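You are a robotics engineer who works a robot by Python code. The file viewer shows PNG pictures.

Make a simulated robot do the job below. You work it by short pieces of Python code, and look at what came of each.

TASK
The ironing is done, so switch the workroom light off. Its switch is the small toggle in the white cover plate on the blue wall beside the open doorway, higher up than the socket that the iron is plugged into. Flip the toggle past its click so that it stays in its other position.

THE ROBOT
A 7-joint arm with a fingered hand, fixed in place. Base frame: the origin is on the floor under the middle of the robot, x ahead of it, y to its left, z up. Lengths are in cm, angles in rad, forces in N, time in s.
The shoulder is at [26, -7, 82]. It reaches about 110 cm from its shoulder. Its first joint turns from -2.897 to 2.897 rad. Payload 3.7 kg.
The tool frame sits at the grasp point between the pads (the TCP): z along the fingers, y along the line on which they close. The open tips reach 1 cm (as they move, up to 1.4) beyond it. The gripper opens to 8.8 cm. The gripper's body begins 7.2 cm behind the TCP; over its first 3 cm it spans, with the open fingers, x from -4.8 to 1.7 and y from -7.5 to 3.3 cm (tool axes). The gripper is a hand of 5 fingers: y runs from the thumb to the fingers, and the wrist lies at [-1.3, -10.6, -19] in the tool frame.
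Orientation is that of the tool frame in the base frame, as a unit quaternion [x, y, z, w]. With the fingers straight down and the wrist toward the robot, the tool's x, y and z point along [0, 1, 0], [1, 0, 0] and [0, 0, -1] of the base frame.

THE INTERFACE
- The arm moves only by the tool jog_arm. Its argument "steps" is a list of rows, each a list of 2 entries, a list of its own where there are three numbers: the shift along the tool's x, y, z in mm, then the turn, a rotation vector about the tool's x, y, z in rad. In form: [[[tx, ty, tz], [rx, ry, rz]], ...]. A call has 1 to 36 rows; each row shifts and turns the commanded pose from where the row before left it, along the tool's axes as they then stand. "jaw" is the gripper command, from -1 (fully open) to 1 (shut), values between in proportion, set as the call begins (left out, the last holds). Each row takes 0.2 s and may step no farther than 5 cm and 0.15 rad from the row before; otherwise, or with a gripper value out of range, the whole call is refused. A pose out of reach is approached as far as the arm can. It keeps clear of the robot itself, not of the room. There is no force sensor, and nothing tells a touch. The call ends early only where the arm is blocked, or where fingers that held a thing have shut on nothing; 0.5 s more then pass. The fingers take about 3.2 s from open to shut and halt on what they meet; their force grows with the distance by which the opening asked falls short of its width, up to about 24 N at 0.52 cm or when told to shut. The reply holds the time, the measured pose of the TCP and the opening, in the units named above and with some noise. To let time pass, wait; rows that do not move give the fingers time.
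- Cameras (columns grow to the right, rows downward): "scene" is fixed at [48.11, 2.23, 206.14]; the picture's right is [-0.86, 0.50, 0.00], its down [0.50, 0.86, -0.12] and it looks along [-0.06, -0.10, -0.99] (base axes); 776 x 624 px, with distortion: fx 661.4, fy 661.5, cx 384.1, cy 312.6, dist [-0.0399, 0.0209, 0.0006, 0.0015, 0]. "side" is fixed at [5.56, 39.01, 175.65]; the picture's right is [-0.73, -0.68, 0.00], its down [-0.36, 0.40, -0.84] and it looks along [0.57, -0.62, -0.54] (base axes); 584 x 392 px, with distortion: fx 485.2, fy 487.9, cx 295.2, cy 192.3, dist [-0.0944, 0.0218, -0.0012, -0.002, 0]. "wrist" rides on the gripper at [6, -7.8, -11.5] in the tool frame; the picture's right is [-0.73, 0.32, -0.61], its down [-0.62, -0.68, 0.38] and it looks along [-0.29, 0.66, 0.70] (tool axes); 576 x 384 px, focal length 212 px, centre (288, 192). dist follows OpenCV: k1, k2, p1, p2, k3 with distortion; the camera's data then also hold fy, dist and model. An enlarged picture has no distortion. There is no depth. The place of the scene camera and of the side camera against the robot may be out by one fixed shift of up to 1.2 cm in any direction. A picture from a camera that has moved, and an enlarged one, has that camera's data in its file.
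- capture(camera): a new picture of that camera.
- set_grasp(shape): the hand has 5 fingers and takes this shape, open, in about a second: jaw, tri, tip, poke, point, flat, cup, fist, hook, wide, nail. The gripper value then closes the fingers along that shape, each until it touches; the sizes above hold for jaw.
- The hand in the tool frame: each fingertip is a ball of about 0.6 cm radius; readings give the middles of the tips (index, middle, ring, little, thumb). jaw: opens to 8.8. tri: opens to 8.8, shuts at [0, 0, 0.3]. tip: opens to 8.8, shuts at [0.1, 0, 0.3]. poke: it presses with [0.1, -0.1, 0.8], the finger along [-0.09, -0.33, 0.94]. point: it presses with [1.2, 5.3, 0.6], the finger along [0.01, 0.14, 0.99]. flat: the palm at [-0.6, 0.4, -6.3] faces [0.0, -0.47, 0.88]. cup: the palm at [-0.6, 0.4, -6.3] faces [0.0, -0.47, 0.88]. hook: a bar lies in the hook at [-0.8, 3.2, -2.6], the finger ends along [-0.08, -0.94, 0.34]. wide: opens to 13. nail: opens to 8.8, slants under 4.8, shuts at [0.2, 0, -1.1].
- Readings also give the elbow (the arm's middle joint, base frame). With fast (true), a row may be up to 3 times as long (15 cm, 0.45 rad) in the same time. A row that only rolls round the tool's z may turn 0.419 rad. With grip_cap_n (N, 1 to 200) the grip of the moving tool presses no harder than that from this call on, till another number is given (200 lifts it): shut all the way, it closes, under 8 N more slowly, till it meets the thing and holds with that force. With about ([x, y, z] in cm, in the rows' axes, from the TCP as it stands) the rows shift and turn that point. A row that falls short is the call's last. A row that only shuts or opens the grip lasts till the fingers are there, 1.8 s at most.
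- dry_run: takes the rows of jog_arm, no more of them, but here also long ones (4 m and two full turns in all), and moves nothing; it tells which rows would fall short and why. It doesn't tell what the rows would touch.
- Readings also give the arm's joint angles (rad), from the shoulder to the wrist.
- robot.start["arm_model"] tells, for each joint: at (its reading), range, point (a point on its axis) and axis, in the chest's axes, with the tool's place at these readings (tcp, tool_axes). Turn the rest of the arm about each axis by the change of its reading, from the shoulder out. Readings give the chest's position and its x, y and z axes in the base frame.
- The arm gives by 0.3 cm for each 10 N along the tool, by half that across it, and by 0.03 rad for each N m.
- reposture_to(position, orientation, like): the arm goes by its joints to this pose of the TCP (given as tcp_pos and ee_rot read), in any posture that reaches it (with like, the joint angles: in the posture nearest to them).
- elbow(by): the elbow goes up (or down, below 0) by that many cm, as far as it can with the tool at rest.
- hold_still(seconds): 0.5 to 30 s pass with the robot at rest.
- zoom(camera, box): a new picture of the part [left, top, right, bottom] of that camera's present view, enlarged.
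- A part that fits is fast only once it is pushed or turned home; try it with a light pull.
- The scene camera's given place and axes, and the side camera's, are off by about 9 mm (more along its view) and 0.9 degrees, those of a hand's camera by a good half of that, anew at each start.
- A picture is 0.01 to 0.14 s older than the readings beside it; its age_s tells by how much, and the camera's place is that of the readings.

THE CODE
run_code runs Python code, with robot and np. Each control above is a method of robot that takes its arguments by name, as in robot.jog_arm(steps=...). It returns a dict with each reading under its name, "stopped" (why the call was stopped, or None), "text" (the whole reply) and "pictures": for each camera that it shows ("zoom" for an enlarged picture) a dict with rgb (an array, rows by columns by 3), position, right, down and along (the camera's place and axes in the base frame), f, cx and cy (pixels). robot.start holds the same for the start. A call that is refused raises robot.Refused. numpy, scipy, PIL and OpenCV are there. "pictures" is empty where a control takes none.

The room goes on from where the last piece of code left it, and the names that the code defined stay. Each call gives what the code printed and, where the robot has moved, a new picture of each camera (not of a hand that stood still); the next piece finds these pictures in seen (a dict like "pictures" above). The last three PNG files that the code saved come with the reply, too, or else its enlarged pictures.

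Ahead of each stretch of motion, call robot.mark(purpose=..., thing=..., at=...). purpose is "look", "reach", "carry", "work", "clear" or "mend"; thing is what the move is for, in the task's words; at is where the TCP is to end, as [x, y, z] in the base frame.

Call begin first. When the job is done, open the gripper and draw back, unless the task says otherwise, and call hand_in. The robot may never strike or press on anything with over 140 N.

Request:
begin()

```text
The code runs in /workdir/runs/start0.
t: 0.0
tcp_pos: [36.94, -30.41, 137.86]
ee_rot: [0.707, 0.708, 0.0, 0.0]
width: 8.78
shape: jaw
fingertips: [[0.51, 4.87, 0.19], [-0.92, 4.94, 0.25], [-2.35, 5.05, 0.06], [-3.65, 4.73, -1.58], [-0.03, -5.04, 0.11]]
joint angles: [-0.019, -0.433, -0.667, 1.127, 0.127, 1.836, -0.607]
elbow: [9.72, -9.88, 125.31]
chest position: [25.89, -0.02, 81.92]
chest axes: [[1.0, 0.0, -0.0006], [0.0, 1.0, 0.0006], [0.0006, -0.0006, 1.0]]
at 0 s; pictures: scene, wrist, side
```

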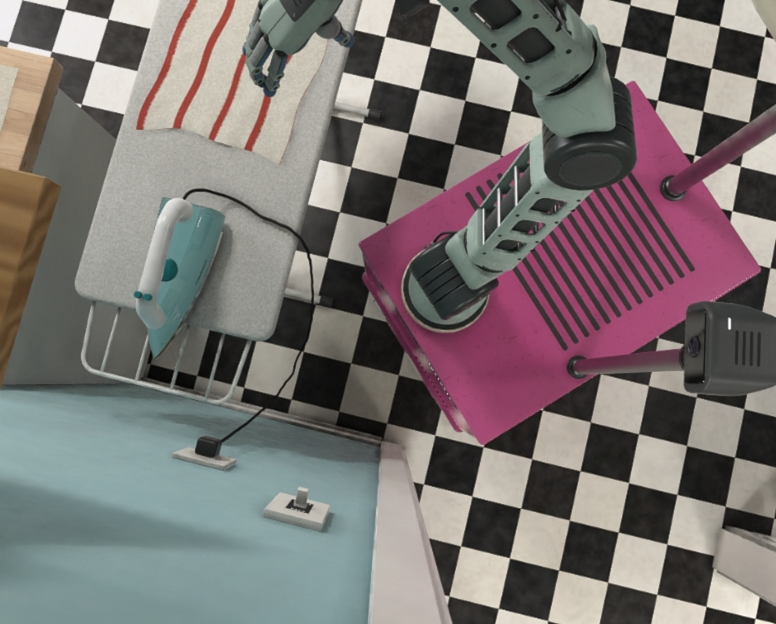

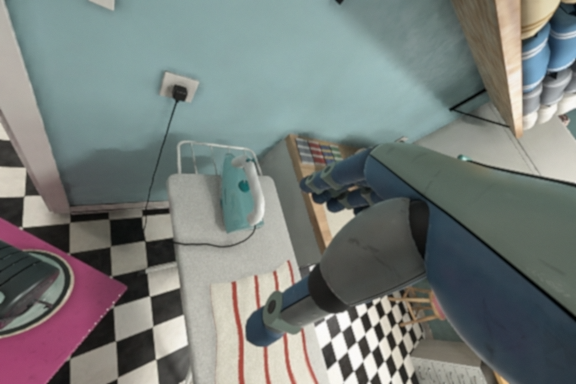

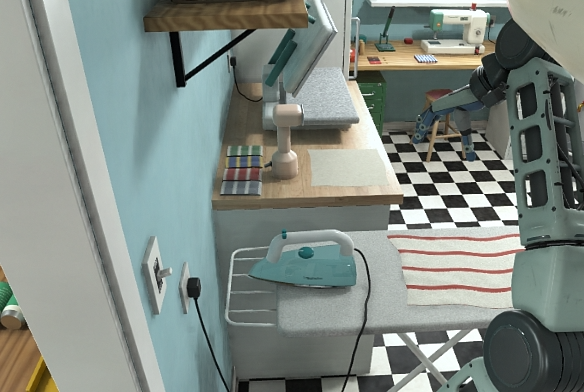

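```python
print(robot.start.keys())
print(robot.start['arm_model'])
for k,v in robot.start['pictures'].items():
    print(k,{a:b for a,b in v.items() if a!='rgb'})
from PIL import Image
z1=robot.zoom(camera='scene',box=[237,455,367,560])['pictures']['zoom']
z2=robot.zoom(camera='side',box=[100,225,246,323])['pictures']['zoom']
for i,z in enumerate([z1,z2]):
    print({a:b for a,b in z.items() if a!='rgb'},z['rgb'].shape)
    Image.fromarray(z['rgb']).save(f'z{i}.png')
```

```text
dict_keys(['stopped', 'text', 't', 'tcp_pos', 'ee_rot', 'width', 'shape', 'fingertips', 'joint angles', 'elbow', 'chest position', 'chest axes', 'pictures', 'arm_model'])
{'at': [-0.01885, -0.43232, -0.66706, 1.12801, 0.12671, 1.83609, -0.60668], 'range': [[-2.86234, 2.86234], [-1.46608, 2.05949], [-2.56563, 2.56563], [0.03491, 2.56563], [-2.86234, 2.86234], [-2.00713, 2.00713], [-3.00197, 3.00197]], 'point': [[-0.04, -6.96, -15.95], [-0.05, -6.95, 0.05], [-5.91, -7.05, 12.75], [-16.58, -9.82, 43.77], [-13.18, -16.04, 55.71], [0.18, -31.5, 75.03], [4.4, -31.51, 69.44]], 'axis': [[0.0006, -0.0006, -1.0], [-0.0188, 0.9998, -0.0006], [-0.4195, -0.0073, 0.9077], [0.5467, 0.7962, 0.2591], [0.475, -0.5497, 0.6871], [0.4552, 0.8218, 0.3428], [0.6022, -0.0005, -0.7984]], 'slides': [False, False, False, False, False, False, False], 'tcp': [10.78, -30.26, 56.05], 'tool_axes': [[0.0, 1.0, -0.0007], [1.0, 0.0, 0.0005], [0.0005, -0.0007, -1.0]]}
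scene {'position': array([ 48.11,   2.23, 206.14]), 'right': array([-0.8642,  0.5032,  0.    ]), 'down': array([ 0.4998,  0.8583, -0.116 ]), 'along': array([-0.0584, -0.1002, -0.9932]), 'f': 661.4, 'cx': 384.1, 'cy': 312.6, 'fy': 661.5, 'dist': array([-0.0399,  0.0209,  0.0006,  0.0015,  0.    ]), 'model': 'radial', 'age_s': 0.046}
wrist {'position': array([ 29.14, -24.5 , 149.46]), 'right': array([ 0.3221, -0.7257,  0.608 ]), 'down': array([-0.6813, -0.6236, -0.3834]), 'along': array([ 0.6573, -0.2907, -0.6953]), 'f': 211.9, 'cx': 288.0, 'cy': 192.0, 'age_s': 0.035}
side {'position': array([  5.56,  39.01, 175.65]), 'right': array([-0.7347, -0.6784,  0.    ]), 'down': array([-0.365 ,  0.3953, -0.8429]), 'along': array([ 0.5719, -0.6193, -0.538 ]), 'f': 485.2, 'cx': 295.2, 'cy': 192.3, 'fy': 487.9, 'dist': array([-0.0944,  0.0218, -0.0012, -0.002 ,  0.    ]), 'model': 'radial', 'age_s': 0.036}
{'position': array([ 48.11,   2.23, 206.14]), 'right': array([-0.8642,  0.5032,  0.    ]), 'down': array([ 0.4998,  0.8583, -0.116 ]), 'along': array([-0.0584, -0.1002, -0.9932]), 'f': 3904.6, 'cx': 876.5, 'cy': -842.0, 'age_s': 0.046} (628, 776, 3)
{'position': array([  5.56,  39.01, 175.65]), 'right': array([-0.7347, -0.6784,  0.    ]), 'down': array([-0.365 ,  0.3953, -0.8429]), 'along': array([ 0.5719, -0.6193, -0.538 ]), 'f': 1891.9, 'cx': 776.0, 'cy': -126.9, 'age_s': 0.036} (391, 584, 3)
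at 0 s; pictures: z0.png, z1.png
```

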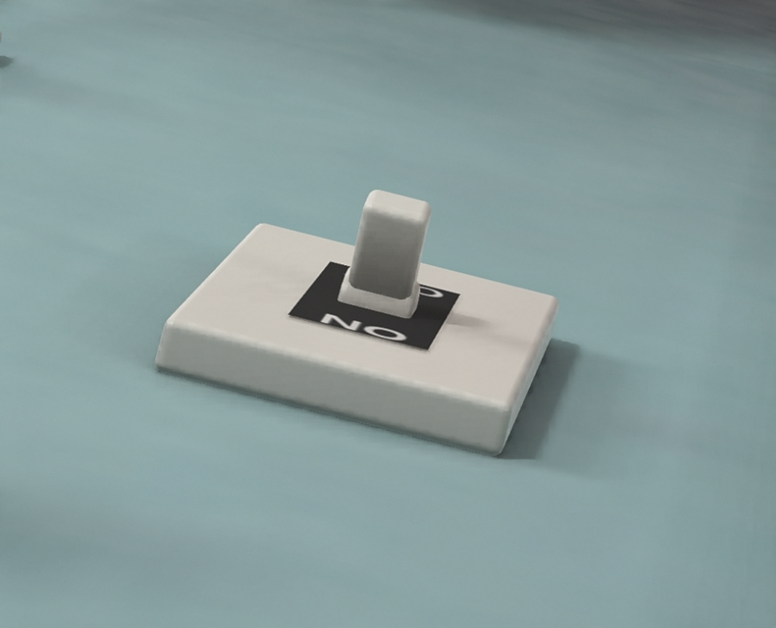

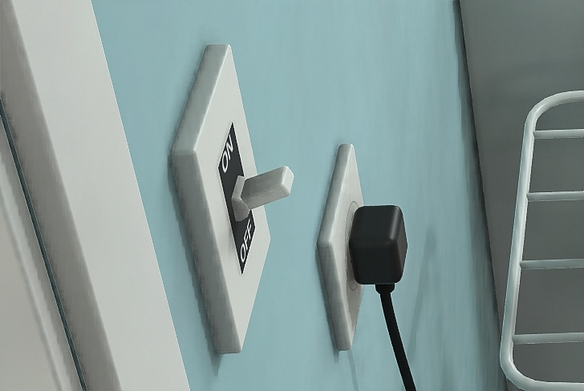

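```python
z3=robot.zoom(camera='side',box=[98,232,228,319])['pictures']['zoom']
z4=robot.zoom(camera='wrist',box=[60,0,156,64])['pictures']['zoom']
for i,z in enumerate([z3,z4]):
    print({a:b for a,b in z.items() if a!='rgb'},z['rgb'].shape)
Image.fromarray(z2['rgb'][20:380,130:370]).resize((720,1080),Image.BICUBIC).save('a.png')
Image.fromarray(z1['rgb'][160:480,130:590]).resize((1380,960),Image.BICUBIC).save('b.png')
Image.fromarray(z4['rgb']).save('c.png')
```

```text
{'position': array([  5.56,  39.01, 175.65]), 'right': array([-0.7347, -0.6784,  0.    ]), 'down': array([-0.365 ,  0.3953, -0.8429]), 'along': array([ 0.5719, -0.6193, -0.538 ]), 'f': 2117.1, 'cx': 877.4, 'cy': -171.5, 'age_s': 0.036} (391, 584, 3)
{'position': array([ 29.14, -24.5 , 149.46]), 'right': array([ 0.3221, -0.7257,  0.608 ]), 'down': array([-0.6813, -0.6236, -0.3834]), 'along': array([ 0.6573, -0.2907, -0.6953]), 'f': 1271.3, 'cx': 1368.0, 'cy': 1152.0, 'age_s': 0.035} (384, 576, 3)
at 0 s; pictures: a.png, b.png, c.png
```

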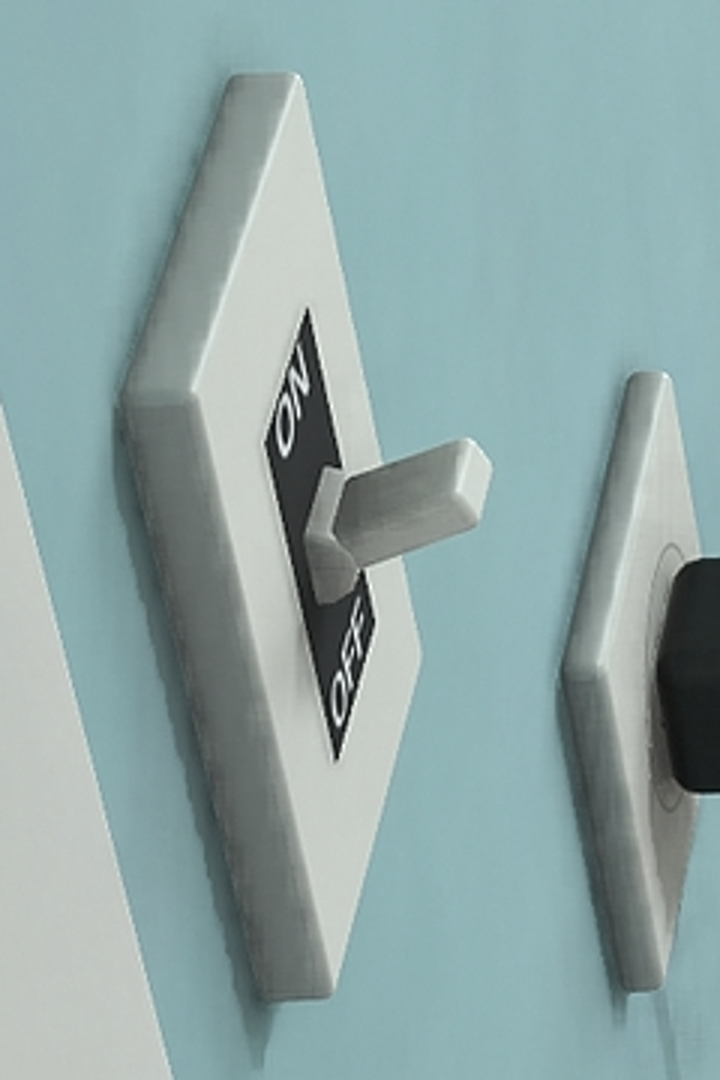

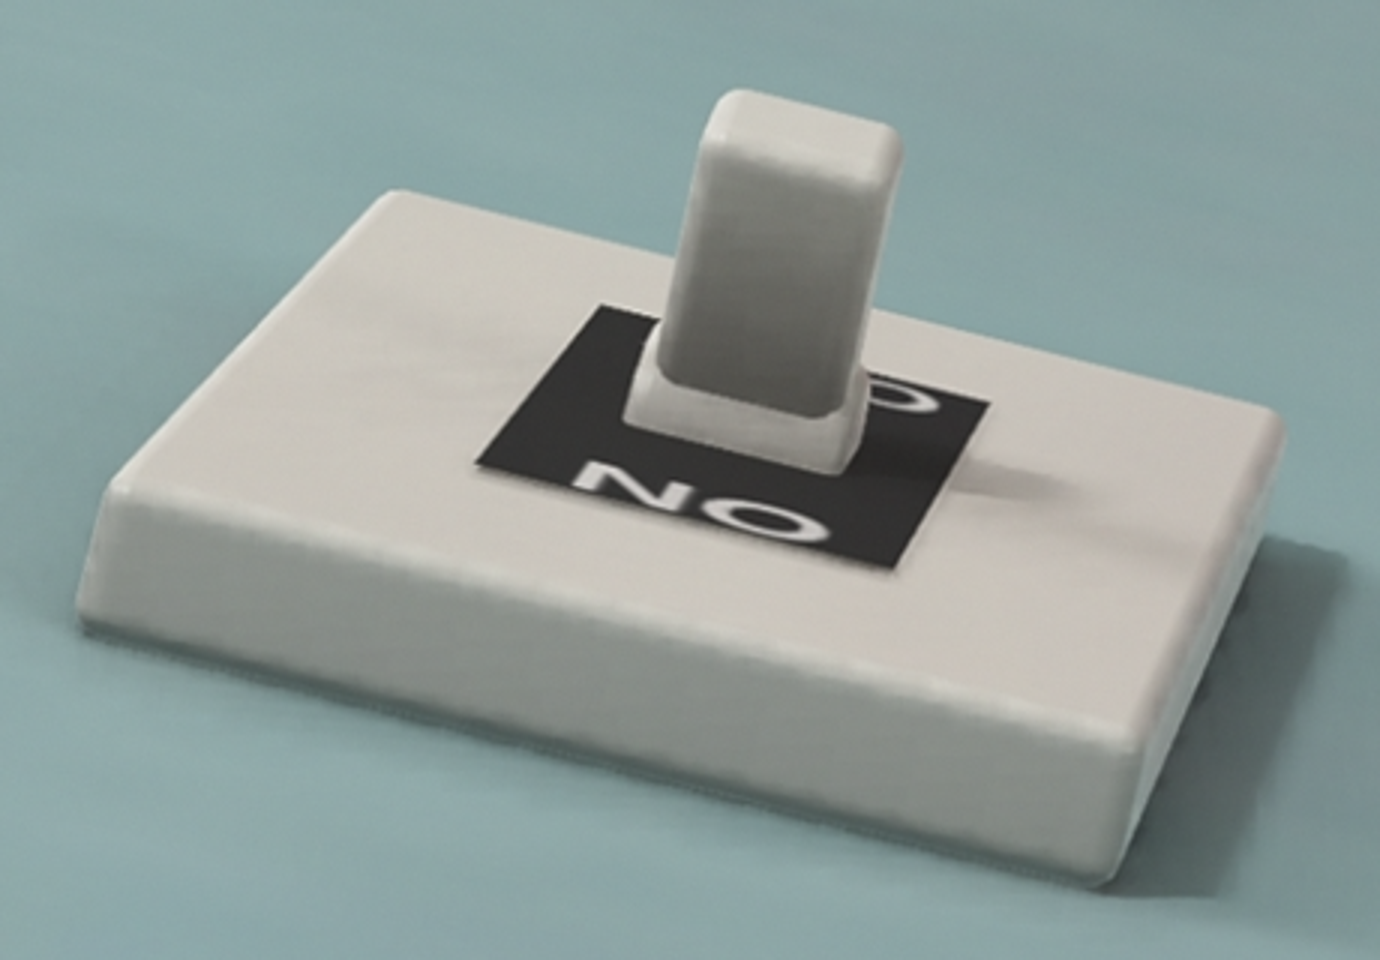

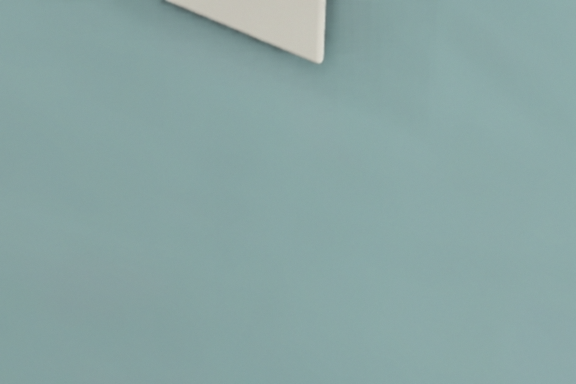

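```python
import cv2
from scipy.spatial.transform import Rotation as Rot
np.set_printoptions(precision=3,suppress=True,linewidth=160)
def ray(c,u,v):
    if 'dist' in c:
        K=np.array([[c['f'],0,c['cx']],[0,c['fy'],c['cy']],[0,0,1]])
        x,y=cv2.undistortPoints(np.array([[[u,v]]],float),K,np.array(c['dist']))[0,0]
    else:
        x,y=(u-c['cx'])/c['f'],(v-c['cy'])/c['f']
    d=x*c['right']+y*c['down']+c['along']
    return np.array(c['position'],float),d/np.linalg.norm(d)
def tri(rs):
    A=np.zeros((3,3));b=np.zeros(3)
    for o,d in rs:
        M=np.eye(3)-np.outer(d,d);A+=M;b+=M@o
    p=np.linalg.solve(A,b)
    return p,np.array([np.linalg.norm(np.cross(p-o,d)) for o,d in rs])
def proj(c,p):
    q=np.array(p)-c['position']
    return np.array([c['cx']+c['f']*(q@c['right'])/(q@c['along']),c['cy']+c['f']*(q@c['down'])/(q@c['along'])])
A=lambda u,v:(130+u/3,20+v/3)
B=lambda u,v:(130+u/3,160+v/3)
pts={'plTL':(B(1138,738),A(196,394)),'plTR':(B(108,487),A(299,72)),'plBL':(B(1286,411),A(333,997)),'plBR':(B(391,186),A(422,655)),
'lbTL':(B(894,570),A(265,440)),'lbTR':(B(474,464),A(308,306)),'lbBL':(B(991,402),A(337,764)),'lbBR':(B(602,305),A(376,622)),
'tip':(B(803,138),A(473,478))}
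P={}
for k,(b,a) in pts.items():
    p,e=tri([ray(z1,*b),ray(z2,*a)]);P[k]=p;print(k,p,e)
print(tri([ray(z1,*pts['plBR'][0]),ray(z2,*pts['plBR'][1]),ray(z4,323,64)]))
print(tri([ray(z1,*pts['plBR'][0]),ray(z4,323,64)]))
print(tri([ray(z2,*pts['plBR'][1]),ray(z4,323,64)]))
for a,b in [('plTL','plTR'),('plBL','plBR'),('plTL','plBL'),('plTR','plBR'),('lbTL','lbTR'),('lbTL','lbBL')]:
    print(a,b,P[b]-P[a],np.linalg.norm(P[b]-P[a]))
```

```text
plTL [ 62.417  12.127 125.108] [0.093 0.093]
plTR [ 67.576   7.168 125.042] [0.154 0.154]
plBL [ 62.292  12.032 113.642] [0.041 0.041]
plBR [ 67.387   7.054 113.624] [0.095 0.095]
lbTL [ 63.789  10.618 122.497] [0.086 0.086]
lbTR [ 65.967   8.514 122.387] [0.111 0.111]
lbBL [ 63.743  10.562 116.259] [0.073 0.073]
lbBR [ 65.897   8.463 116.236] [0.1 0.1]
tip [ 63.275   7.884 120.31 ] [0.101 0.101]
(array([ 66.648,   7.518, 115.452]), array([0.635, 0.823, 0.684]))
(array([ 66.584,   7.238, 116.457]), array([0.37, 0.37]))
(array([ 66.159,   7.779, 115.701]), array([0.647, 0.647]))
plTL plTR [ 5.158 -4.958 -0.066] 7.155259802652965
plBL plBR [ 5.095 -4.978 -0.018] 7.123255219728822
plTL plBL [ -0.125  -0.095 -11.466] 11.466740403771691
plTR plBR [ -0.189  -0.115 -11.418] 11.420313872291354
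lbTL lbTR [ 2.178 -2.104 -0.11 ] 3.029971680638852
lbTL lbBL [-0.046 -0.057 -6.238] 6.238367439943462
at 0 s; pictures: none, as the robot has not moved
```

```python
from PIL import ImageDraw
st=robot.start
def pose(r): return np.array(r['tcp_pos'],float),Rot.from_quat(r['ee_rot'])
def tipsW(r):
    p,R=pose(r);return p+R.apply(np.array(r['fingertips']))
def overlay(c,pts,name,rad=0.6,scale=1):
    im=Image.fromarray(c['rgb']);im=im.resize((im.width*scale,im.height*scale),Image.BICUBIC);d=ImageDraw.Draw(im)
    for p in pts:
        u,v=proj(c,p)*scale;r=rad*c['f']*scale/((p-c['position'])@c['along'])
        d.ellipse([u-r,v-r,u+r,v+r],outline=(255,0,0));print(name,round(u,1),round(v,1),round(r,1))
    im.save(name)
h1=robot.zoom(camera='scene',box=[230,0,370,112])['pictures']['zoom']
h2=robot.zoom(camera='side',box=[395,90,505,164])['pictures']['zoom']
h3=robot.zoom(camera='wrist',box=[160,130,520,370])['pictures']['zoom']
T0=tipsW(st)
overlay(h1,T0,'a.png');overlay(h2,T0,'b.png',scale=2);overlay(h3,T0,'c.png',scale=2)
```

```text
a.png 312.0 578.6 30.3
a.png 274.1 522.1 30.2
a.png 232.5 461.1 30.3
a.png 199.9 358.9 30.9
a.png 731.6 314.8 30.1
b.png 163.4 566.2 35.4
b.png 203.5 540.3 35.0
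b.png 242.7 501.3 34.7
b.png 311.2 396.4 34.8
b.png 727.3 742.1 37.8
c.png 440.6 170.4 22.5
c.png 477.1 202.7 21.9
c.png 518.3 229.2 21.5
c.png 593.5 245.9 22.6
c.png 298.5 565.0 34.8
at 0 s; pictures: a.png, b.png, c.png
```

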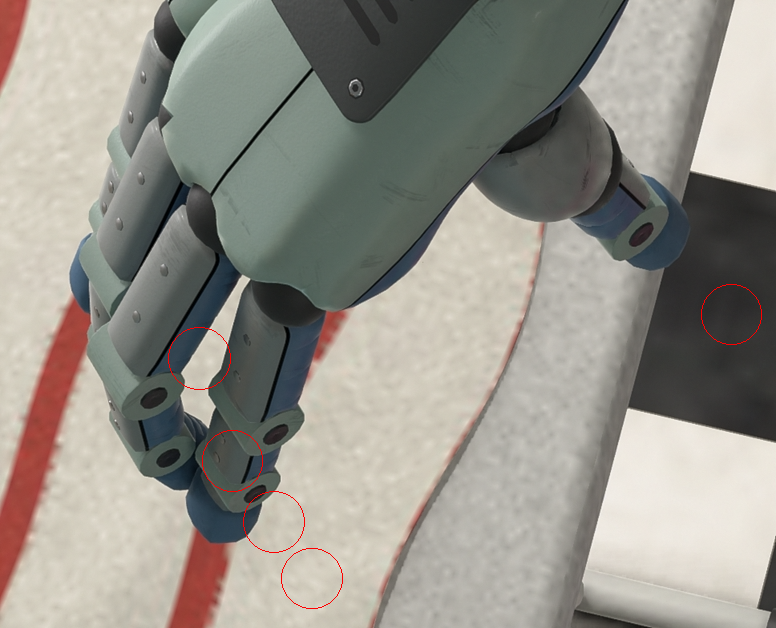

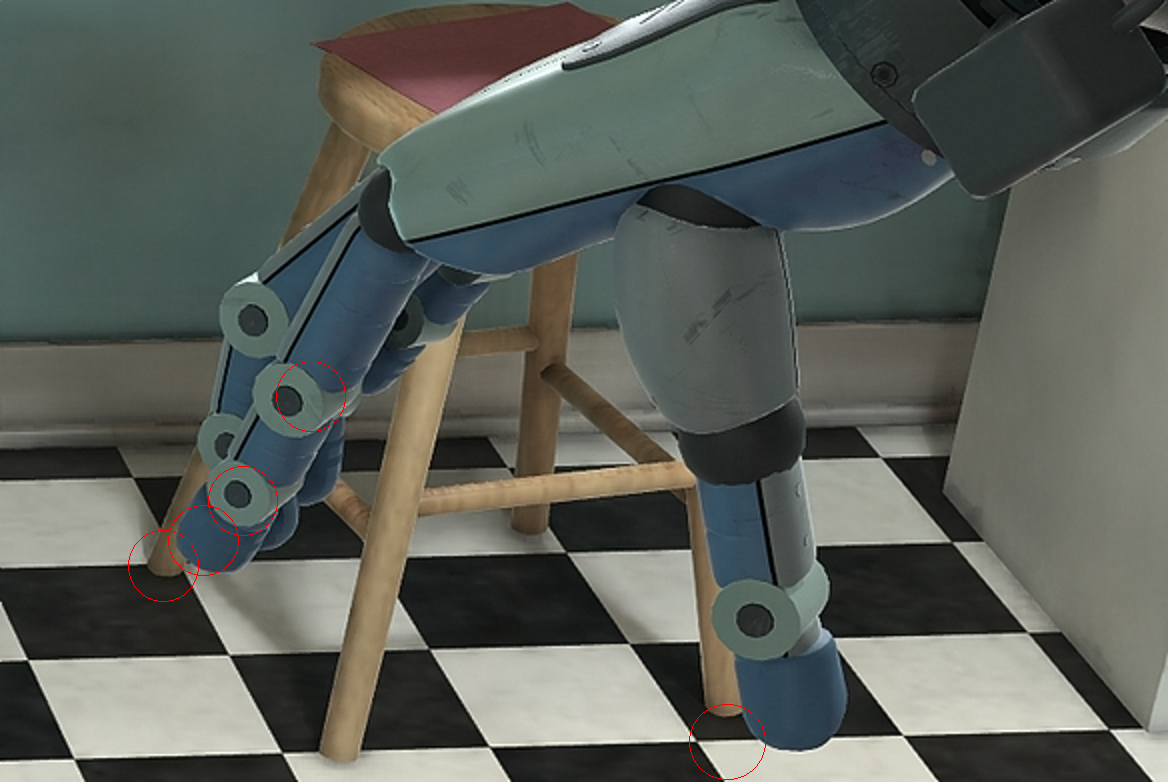

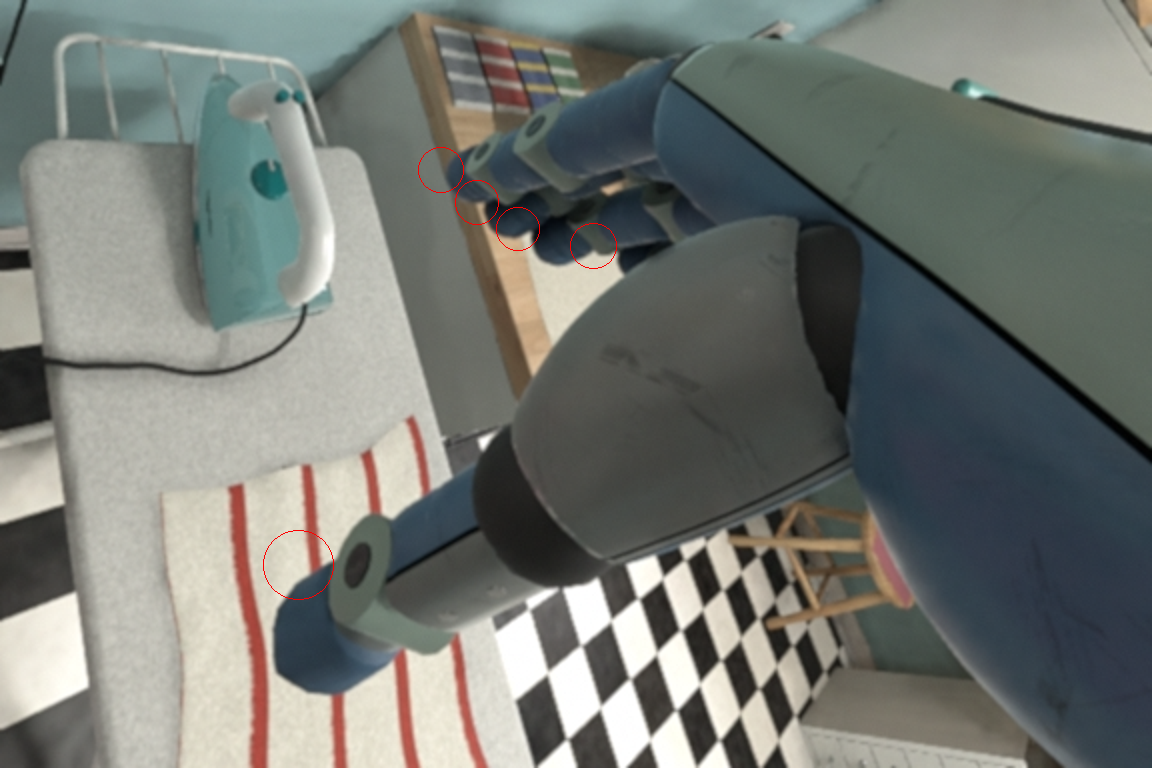

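```python
s1=robot.zoom(camera='scene',box=[140,400,270,505])['pictures']['zoom']
s3=robot.zoom(camera='wrist',box=[130,55,226,119])['pictures']['zoom']
Image.fromarray(s1['rgb']).save('a.png');Image.fromarray(s3['rgb']).save('b.png')
```

```text
at 0 s; pictures: a.png, b.png
```

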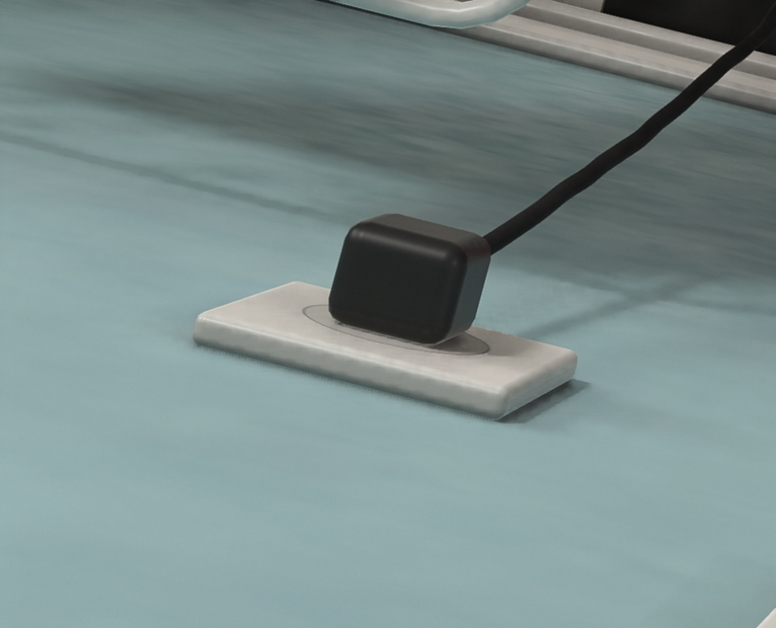

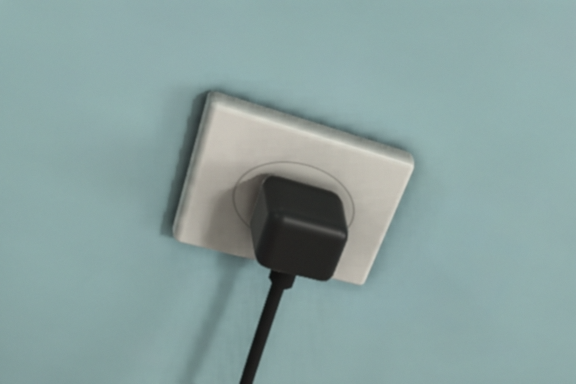

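```python
from scipy.optimize import least_squares
# obs: (camname, camdict, point name or xyz, (u,v), sigma_px)
obs=[]
for k,(b,a) in pts.items():
    s=1.0 if k.startswith('lb') else 2.0
    obs+= [('scene',z1,k,b,s),('side',z2,k,a,s)]
obs+=[('wrist',z4,'plBR',(323,65),3)]
obs+=[('scene',s1,'sTL',(503,394),3),('scene',s1,'sTR',(196,317),3),('scene',s1,'sBL',(579,351),3),('scene',s1,'sBR',(294,280),3),
('side',z2,'sTL',A(602,668),2),('side',z2,'sTR',A(668,371),2),('side',z2,'sBL',A(661,992),2),
('wrist',s3,'sTL',(213,99),3),('wrist',s3,'sTR',(416,164),3),('wrist',s3,'sBL',(176,241),3),('wrist',s3,'sBR',(363,286),3)]
obs+=[('scene',h1,T0[0],(222,508),7),('scene',h1,T0[4],(655,235),8),
('side',h2,T0[0],(106,268.5),3.5),('side',h2,T0[4],(397.5,355),5),
('wrist',h3,T0[0],(235,88.5),2),('wrist',h3,T0[1],(255,106.5),2),('wrist',h3,T0[2],(278.5,121),2),('wrist',h3,T0[4],(159,323),5)]
def corr(c,x):
    M=np.array([c['right'],c['down'],c['along']]).T
    M2=M@Rot.from_rotvec(x[3:6]).as_matrix()
    d=dict(c);d['position']=c['position']+M@x[:3];d['right'],d['down'],d['along']=M2.T
    return d
def cams(x,name,c):
    i={'scene':0,'side':6,'wrist':12}[name]
    d=corr(c,x[i:i+6])
    if name!='wrist': d['position']=d['position']+x[18:21]
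    return d
def model(x):
    c=x[21:24];yaw=x[24];n=np.array([np.cos(yaw),np.sin(yaw),0]);r=np.array([n[1],-n[0],0]);u=np.array([0,0,1.])
    pw,ph,lw,lh,ld,td,th,sr,su,sd,sw=x[25:36]
    M={}
    for nm,(a,b) in {'TL':(-1,1),'TR':(1,1),'BL':(-1,-1),'BR':(1,-1)}.items():
        M['pl'+nm]=c+a*pw*r+b*ph*u;M['lb'+nm]=c+a*lw*r+b*lh*u-ld*n
        M['s'+nm]=c+(sr+a*sw)*r+(su+b*sw)*u+sd*n
    M['tip']=c-td*n+th*u
    return M,c,n,r
def res(x):
    M=model(x)[0];R=[]
    for name,c,k,uv,s in obs:
        p=M[k] if isinstance(k,str) else k
        R+=list((proj(cams(x,name,c),p)-np.array(uv))/s)
    R+=list(x[:21]/np.array([.5,.5,.8,.009,.009,.009]*2+[.3,.3,.45,.005,.005,.005]+[.6]*3))
    return np.array(R)
x0=np.r_[np.zeros(21),64.9,9.55,119.35,0.8,3.5,5.7,1.5,3.1,0.05,2.3,1,17,-25,.5,4]
def fit(x0):
    s=least_squares(res,x0,x_scale='jac');C=np.linalg.inv(s.jac.T@s.jac)
    print('cost',s.cost,len(s.fun));print(s.x[:21]);print(s.x[21:]);print('sd',np.sqrt(np.diag(C))[21:]);print(s.fun)
    return s.x
X=fit(x0)
M,C0,n,rr=model(X);print(M['tip'],C0,n)
```

```text
cost 23.21400795756329 97
[ 0.648 -0.143  0.724 -0.015 -0.002  0.017 -0.353 -0.169  0.345  0.002 -0.007  0.01  -0.617 -0.197  1.447  0.003 -0.004 -0.007 -0.36   0.381 -0.281]
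[ 64.722  10.727 120.223   0.789   3.503   5.661   1.475   3.041   0.093   2.355   0.962  17.823 -19.711   0.222   4.084]
sd [0.304 0.313 0.318 0.005 0.036 0.075 0.016 0.039 0.021 0.05  0.114 0.168 0.245 0.091 0.045]
[ 0.412  0.157 -0.468  0.016  0.736 -0.804  0.011 -0.186  0.044  0.322  0.043  0.211 -0.418  0.582  0.047  0.272 -0.403 -0.076  0.115  0.68   0.021  0.434
 -0.044 -0.675 -0.047 -0.204  0.138 -0.192 -0.169 -0.191  0.053 -0.263  0.089 -0.09  -0.224 -0.025 -0.845  0.512  0.852 -0.698  0.107 -0.63  -0.231  0.673
 -0.547  0.708 -0.126  0.272 -0.015 -0.299  0.19   0.318  0.096  0.803 -0.003 -0.428  0.186 -0.269  0.422 -0.64   1.014  0.242 -0.368 -0.424  0.598  0.455
 -0.889 -0.109  0.283  0.305 -0.073  0.093 -0.835  0.05   0.525 -1.431  1.297 -0.286  0.905 -1.72  -0.228  1.935 -0.706 -0.337  0.432  0.184 -0.783  1.131
 -2.058 -0.656  3.216  0.553 -0.757 -1.34  -0.6    0.635 -0.468]
[ 63.062   9.056 121.186] [ 64.722  10.727 120.223] [0.704 0.71  0.   ]
at 0 s; pictures: none, as the robot has not moved
```

```python
up=np.array([0,0,1.])
def Rtool(n,pitch):
    z=n*np.cos(pitch)-up*np.sin(pitch);y=up*np.cos(pitch)+n*np.sin(pitch)
    return Rot.from_matrix(np.array([np.cross(y,z),y,z]).T)
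def rows_from(p,R,poses):
    out=[]
    for q,S in poses:
        out.append([(R.inv().apply(q-p)*10).tolist(),(R.inv()*S).as_rotvec().tolist()]);p,R=q,S
    return out
def ease(N,k=3):
    w=np.array([min(1,(i+1)/(k+.5),(N-i)/(k+.5)) for i in range(N)]);return np.cumsum(w)/w.sum()
def seg(p,R,q,S,N,k=3):
    rv=(R.inv()*S).as_rotvec()
    return [(p+(q-p)*s,R*Rot.from_rotvec(rv*s)) for s in ease(N,k)]
p0,R0=pose(st)
Rg=Rtool(n,np.radians(18))
ft=np.array([1.2,5.2,0.0])
W=lambda d,h,s=0:C0-n*d+up*h+rr*s
pg=W(6.5,3.4)-Rg.apply(ft)
print(pg,Rg.as_quat(),np.linalg.norm(pg-p0),(R0.inv()*Rg).magnitude())
poses=seg(p0,R0,pg,Rg,14)
rows=rows_from(p0,R0,poses)
print(max(np.linalg.norm(r[0]) for r in rows),max(np.linalg.norm(r[1]) for r in rows))
extra=[(W(*a)-Rg.apply(ft),Rg) for a in [(2,2.8),(2,-0.3),(12,2)]]
r=robot.dry_run(steps=rows_from(p0,R0,poses+extra));print(r['text'])
for q,S in poses:
    pp=q+S.apply(np.array([ft,[-1.3,-10.6,-19],[6,-7.8,-11.5]]));print(-(pp-C0)@n,(pp-C0)@rr,pp[:,2])
```

```text
[ 59.863   4.128 118.678] [0.308 0.748 0.543 0.224] 45.67588116781485 1.4543339902774435
39.9663960218381 0.12725422414927656
every row is in reach
fingertips at the last pose, as now bent (base frame): [[56.8, 1.8, 122.0], [57.9, 0.9, 122.1], [58.7, -0.3, 122.2], [58.5, -2.3, 122.5], [54.9, -0.8, 112.6]]
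[43.189 56.823 49.507] [11.817  2.376 -0.82 ] [137.55  156.039 148.715]
[41.085 56.105 48.475] [11.25   1.852 -1.422] [136.93  154.336 147.375]
[37.977 54.945 46.891] [10.379  1.185 -2.241] [135.998 151.634 145.248]
[34.427 53.437 44.966] [ 9.339  0.588 -3.069] [134.901 148.277 142.598]
[30.956 51.733 42.936] [ 8.276  0.184 -3.758] [133.784 144.726 139.781]
[27.564 49.802 40.773] [ 7.198 -0.032 -4.307] [132.638 141.011 136.816]
[24.248 47.617 38.457] [ 6.109 -0.068 -4.719] [131.455 137.165 133.723]
[21.004 45.157 35.967] [ 5.016  0.065 -4.999] [130.226 133.223 130.526]
[17.827 42.405 33.286] [ 3.926  0.354 -5.153] [128.943 129.222 127.248]
[14.711 39.346 30.399] [ 2.845  0.783 -5.192] [127.602 125.199 123.916]
[11.648 35.972 27.296] [ 1.778  1.333 -5.124] [126.196 121.192 120.557]
[ 9.06  32.828 24.459] [ 0.88   1.886 -4.992] [124.936 117.798 117.677]
[ 7.351 30.603 22.474] [ 0.291  2.29  -4.87 ] [124.067 115.57  115.765]
[ 6.5   29.453 21.454] [-0.   2.5 -4.8] [123.623 114.468 114.813]
at 0 s; pictures: scene, wrist, side
```

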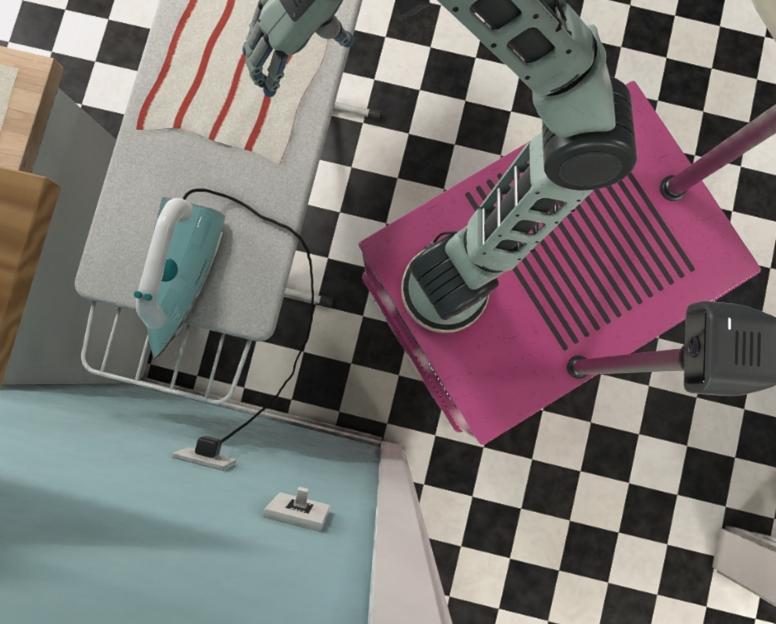

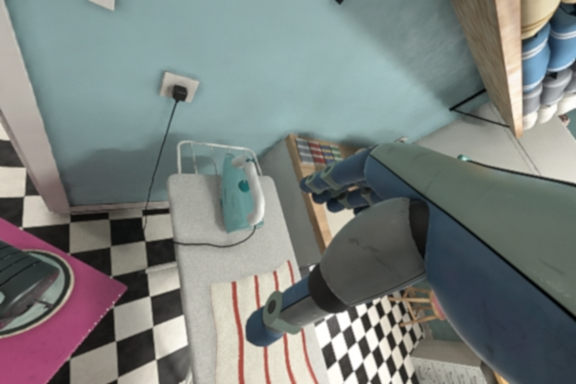

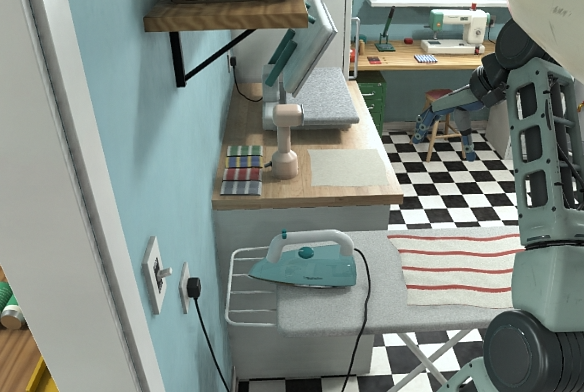

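```python
sp=st['pictures']
top=tri([ray(sp['scene'],143,296),ray(sp['side'],284,234)]);print('iron top',top)
assert top[0][2]<104
robot.mark(purpose='reach',thing='light switch toggle',at=pg.round(1).tolist())
g=robot.set_grasp(shape='point');print(g['text'])
ft=np.array(g['fingertips'][0])
pg=W(6.5,3.4)-Rg.apply(ft)
r=robot.jog_arm(steps=rows_from(p0,R0,seg(p0,R0,pg,Rg,14)));print(r['text'])
print(pg,Rg.as_quat())
```

```text
iron top (array([ 74.067, -30.574, 100.9  ]), array([0.294, 0.294]))
t: 1.6
tcp_pos: [36.92, -30.44, 137.89]
ee_rot: [0.707, 0.708, 0.0, -0.001]
width: 0.01
shape: point
fingertips: [[1.16, 5.55, -0.17], [-0.78, -0.6, -4.32], [-2.09, -0.8, -4.95], [-3.1, -0.88, -5.07], [1.69, 2.77, -2.3]]
joint angles: [-0.021, -0.431, -0.67, 1.126, 0.127, 1.838, -0.607]
elbow: [9.72, -9.88, 125.31]
chest position: [25.89, -0.02, 81.92]
chest axes: [[1.0, 0.0, -0.0006], [0.0, 1.0, 0.0006], [0.0006, -0.0006, 1.0]]
t: 6.1
tcp_pos: [59.8, 4.09, 118.29]
ee_rot: [0.309, 0.748, 0.542, 0.226]
width: 8.07
shape: point
fingertips: [[1.2, 5.16, 0.03], [-0.76, -0.62, -4.76], [-2.14, -0.76, -5.28], [-3.14, -0.82, -5.58], [1.44, 2.63, -2.21]]
joint angles: [-1.587, -1.161, -0.613, 2.45, 0.586, -0.433, -1.26]
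elbow: [29.13, -48.53, 103.95]
joints allow a turn about the tool's z of: [6.283, -4.014]
chest position: [25.91, -0.06, 81.91]
chest axes: [[1.0, 0.0, -0.0009], [0.0, 1.0, 0.0011], [0.0009, -0.0011, 1.0]]
[ 59.872   4.194 118.292] [0.308 0.748 0.543 0.224]
at 6 s; pictures: scene, wrist, side
```

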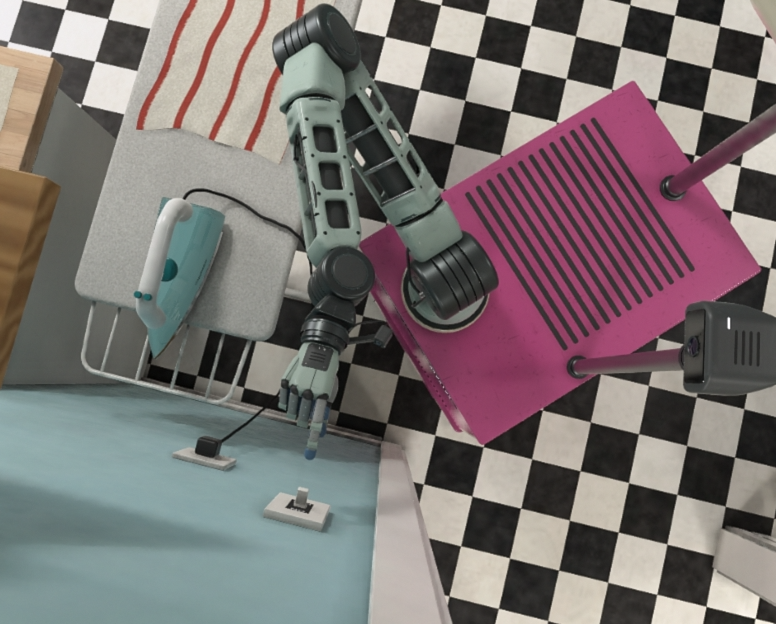

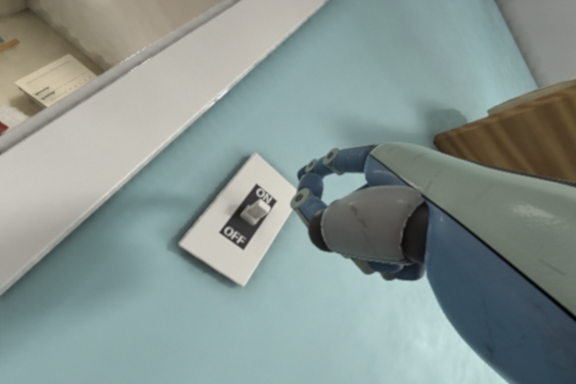

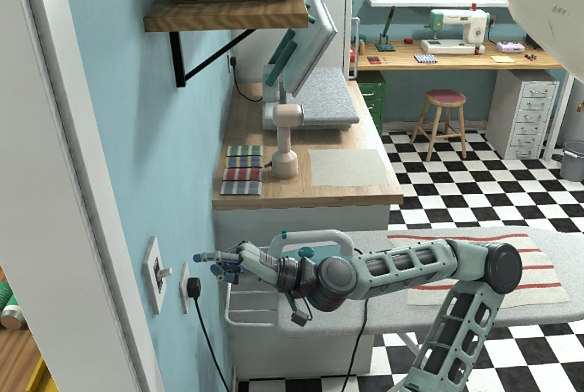

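```python
r1=r
k1=robot.zoom(camera='scene',box=[230,420,375,537])['pictures']['zoom']
k2=robot.zoom(camera='side',box=[135,232,245,306])['pictures']['zoom']
k3=robot.zoom(camera='wrist',box=[150,140,375,290])['pictures']['zoom']
T1=tipsW(r1);print(T1)
def ov2(name,c,balls,marks,fn,scale=2):
    c=cams(X,name,c)
    im=Image.fromarray(c['rgb']);im=im.resize((im.width*scale,im.height*scale),Image.BICUBIC);d=ImageDraw.Draw(im)
    for p in balls:
        u,v=proj(c,p)*scale;r=.6*c['f']*scale/((p-c['position'])@c['along'])
        d.ellipse([u-r,v-r,u+r,v+r],outline=(255,0,0));print(name,round(u,1),round(v,1),round(r,1))
    for k,p in marks.items():
        u,v=proj(c,p)*scale;d.ellipse([u-2,v-2,u+2,v+2],outline=(255,255,0))
    im.save(fn)
for nm,c,fn in [('scene',k1,'a.png'),('side',k2,'b.png'),('wrist',k3,'c.png')]: ov2(nm,c,T1[[0,4]],M,fn)
```

```text
[[ 60.093   6.101 123.182]
 [ 56.998   0.22  119.18 ]
 [ 57.593  -1.136 119.212]
 [ 58.085  -2.058 119.251]
 [ 57.866   4.207 121.471]]
scene 857.9 411.2 52.3
scene 956.0 154.0 51.0
side 632.5 300.8 37.9
side 827.1 386.2 37.5
wrist 791.6 199.6 39.7
wrist 841.8 241.0 49.7
at 6 s; pictures: a.png, b.png, c.png
```

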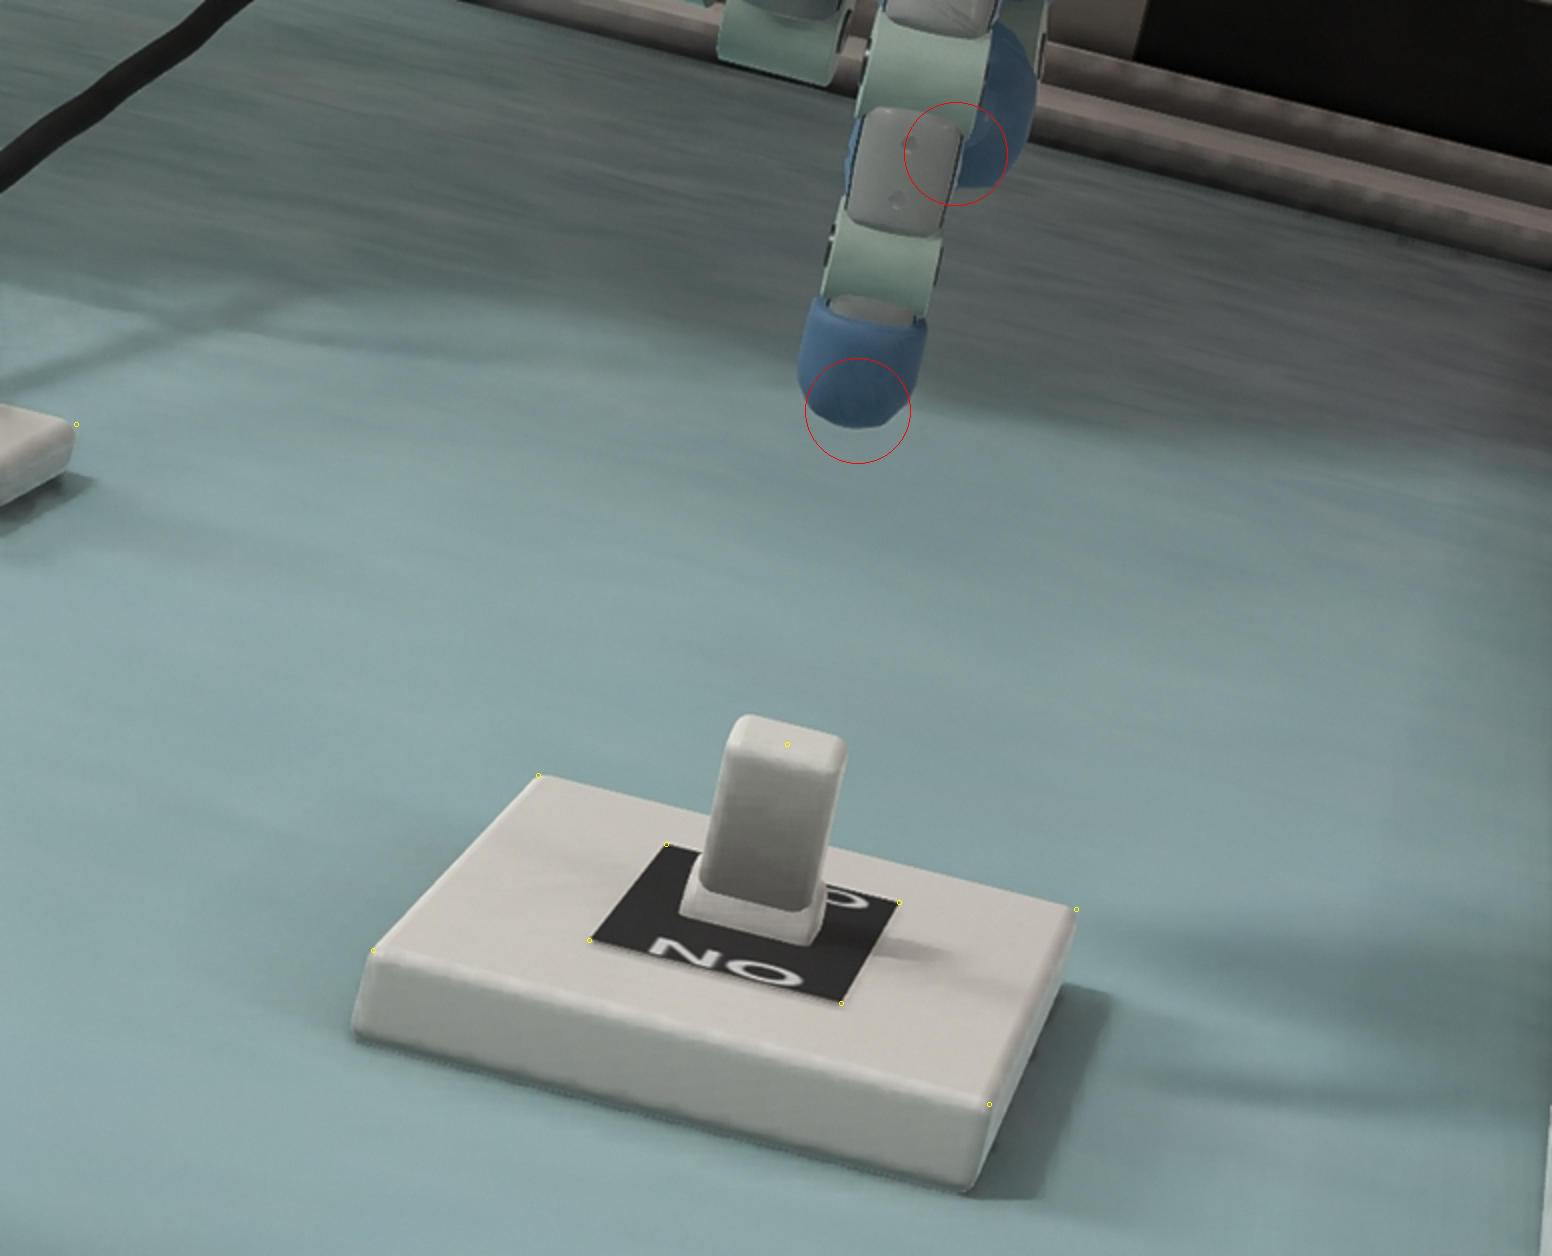

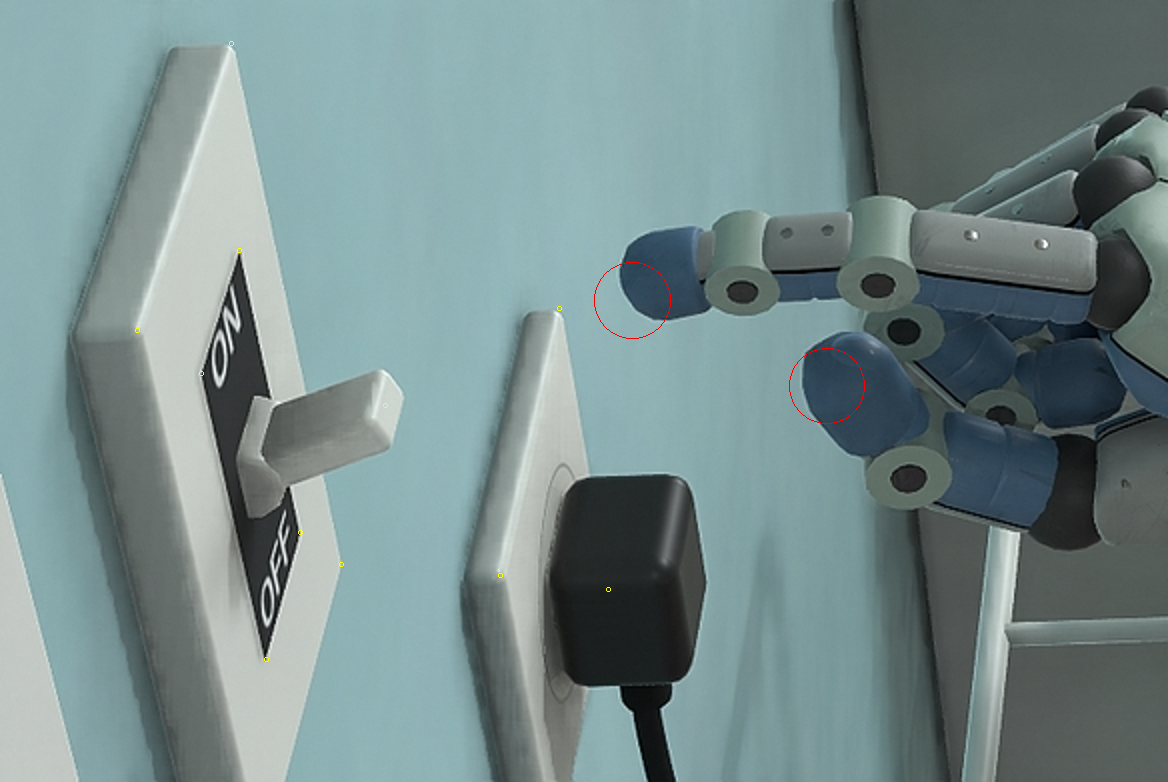

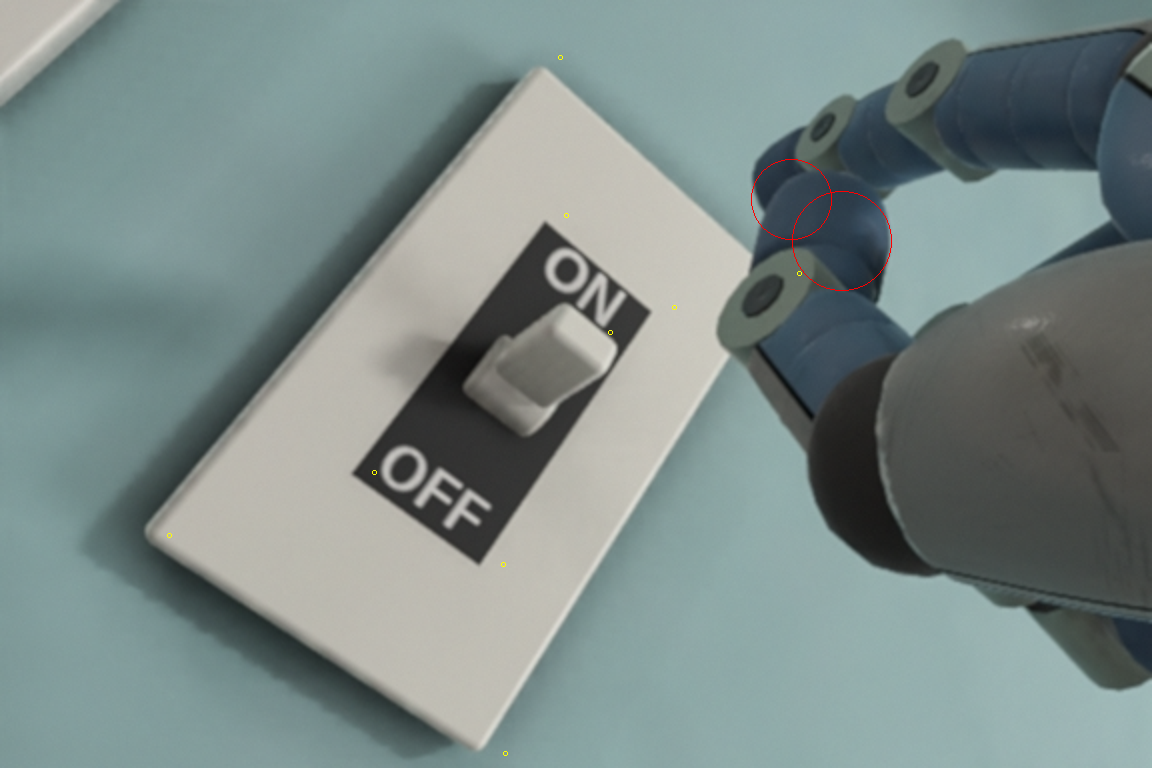

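```python
def loc(p): return np.array([-(p-C0)@n,(p-C0)@up,(p-C0)@rr])
K1,K2=cams(X,'scene',k1),cams(X,'side',k2)
for nm,a,b in [('ball',(860,370),(664,274)),('end',(852,427),(621,273))]:
    p,e=tri([ray(K1,a[0]/2,a[1]/2),ray(K2,b[0]/2,b[1]/2)]);print(nm,loc(p),e)
print('reading',loc(T1[0]),loc(T1[4]))
# toggle profile: left face edges, from side view
for nm,uv in [('top tip',(368,420)),('bot tip',(388,450)),('top root',(262,457)),('bot root',(286,487))]:
    o,d=ray(K2,uv[0]/2,uv[1]/2);t=((C0-0.6*rr-o)@rr)/(d@rr);print(nm,loc(o+t*d))
obs_old=list(obs)
for k,uv in {'lbTL':(545,221),'lbTR':(652,311),'lbBL':(351,473),'lbBR':(480,566),'plTL':(541,63),'plBL':(146,534),'plBR':(481,753),'tip':(588,336)}.items():
    obs.append(('wrist',k3,k,(uv[0]/2,uv[1]/2),1.5))
obs+=[('scene',k1,T1[0],(430,185),6),('side',k2,T1[0],(332,137),4),('wrist',k3,T1[0],(398,87),4)]
X=fit(X);M,C0,n,rr=model(X)
K1,K2=cams(X,'scene',k1),cams(X,'side',k2)
pb,e=tri([ray(K1,430,185),ray(K2,332,137)]);print('ball',loc(pb),e,'reading',loc(T1[0]),'toggle',loc(M['tip']))
```

```text
ball [7.077 3.45  0.022] [0.012 0.012]
end [ 6.44   3.569 -0.058] [0. 0.]
reading [ 6.544  2.959 -0.027] [ 9.457  1.248 -0.273]
top tip [ 2.219  1.203 -0.6  ]
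bot tip [ 2.438  0.558 -0.6  ]
top root [ 0.435  0.513 -0.6  ]
bot root [ 0.71  -0.141 -0.6  ]
cost 30.950955925296277 119
[ 0.562 -0.093  0.225 -0.016 -0.002  0.015 -0.353 -0.    -0.21   0.002 -0.009  0.009 -0.619 -0.086  1.365  0.006 -0.005 -0.008 -0.469  0.697 -0.046]
[ 64.962  11.241 119.979   0.792   3.545   5.713   1.491   3.071   0.093   2.387   0.979  18.031 -19.942   0.226   4.13 ]
sd [0.075 0.065 0.062 0.004 0.019 0.038 0.01  0.023 0.021 0.041 0.054 0.079 0.166 0.091 0.029]
[ 0.452  0.116 -0.407  0.123  0.753 -0.787  0.048 -0.097  0.081  0.295  0.03   0.096 -0.446  0.594  0.018  0.145 -0.426 -0.062  0.161  0.712  0.07   0.517
 -0.026 -0.621 -0.059 -0.224  0.125 -0.321 -0.128 -0.151  0.016 -0.367  0.086 -0.174 -0.163 -0.095 -0.771  0.206  0.862 -0.721  0.122 -0.614 -0.204  0.611
 -0.515  0.682 -0.181  0.263 -0.087 -0.306  0.126  0.305  0.127  0.778  0.001 -0.432  0.223 -0.244  0.438 -0.597  1.268 -0.118 -0.634 -0.289  1.125  0.31
 -1.198 -0.355  0.411 -0.303  0.007 -0.514 -0.804 -0.554  0.622 -2.255 -0.012 -0.383  0.301  0.097  0.06   0.206  0.229 -0.056 -0.307 -0.035  0.038  0.583
  0.111  0.095 -0.463 -0.312 -0.781  0.056 -0.338  1.036 -0.44   2.726  1.125 -0.187  0.281 -1.766 -0.274  1.72  -0.706 -0.    -0.263  0.18  -0.965  0.993
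 -2.063 -0.287  3.034  1.109 -0.962 -1.543 -0.781  1.162 -0.077]
ball [7.158 3.489 0.019] [0.011 0.011] reading [7.078 3.204 0.148] toggle [ 2.387  0.979 -0.   ]
at 6 s; pictures: none, as the robot has not moved
```

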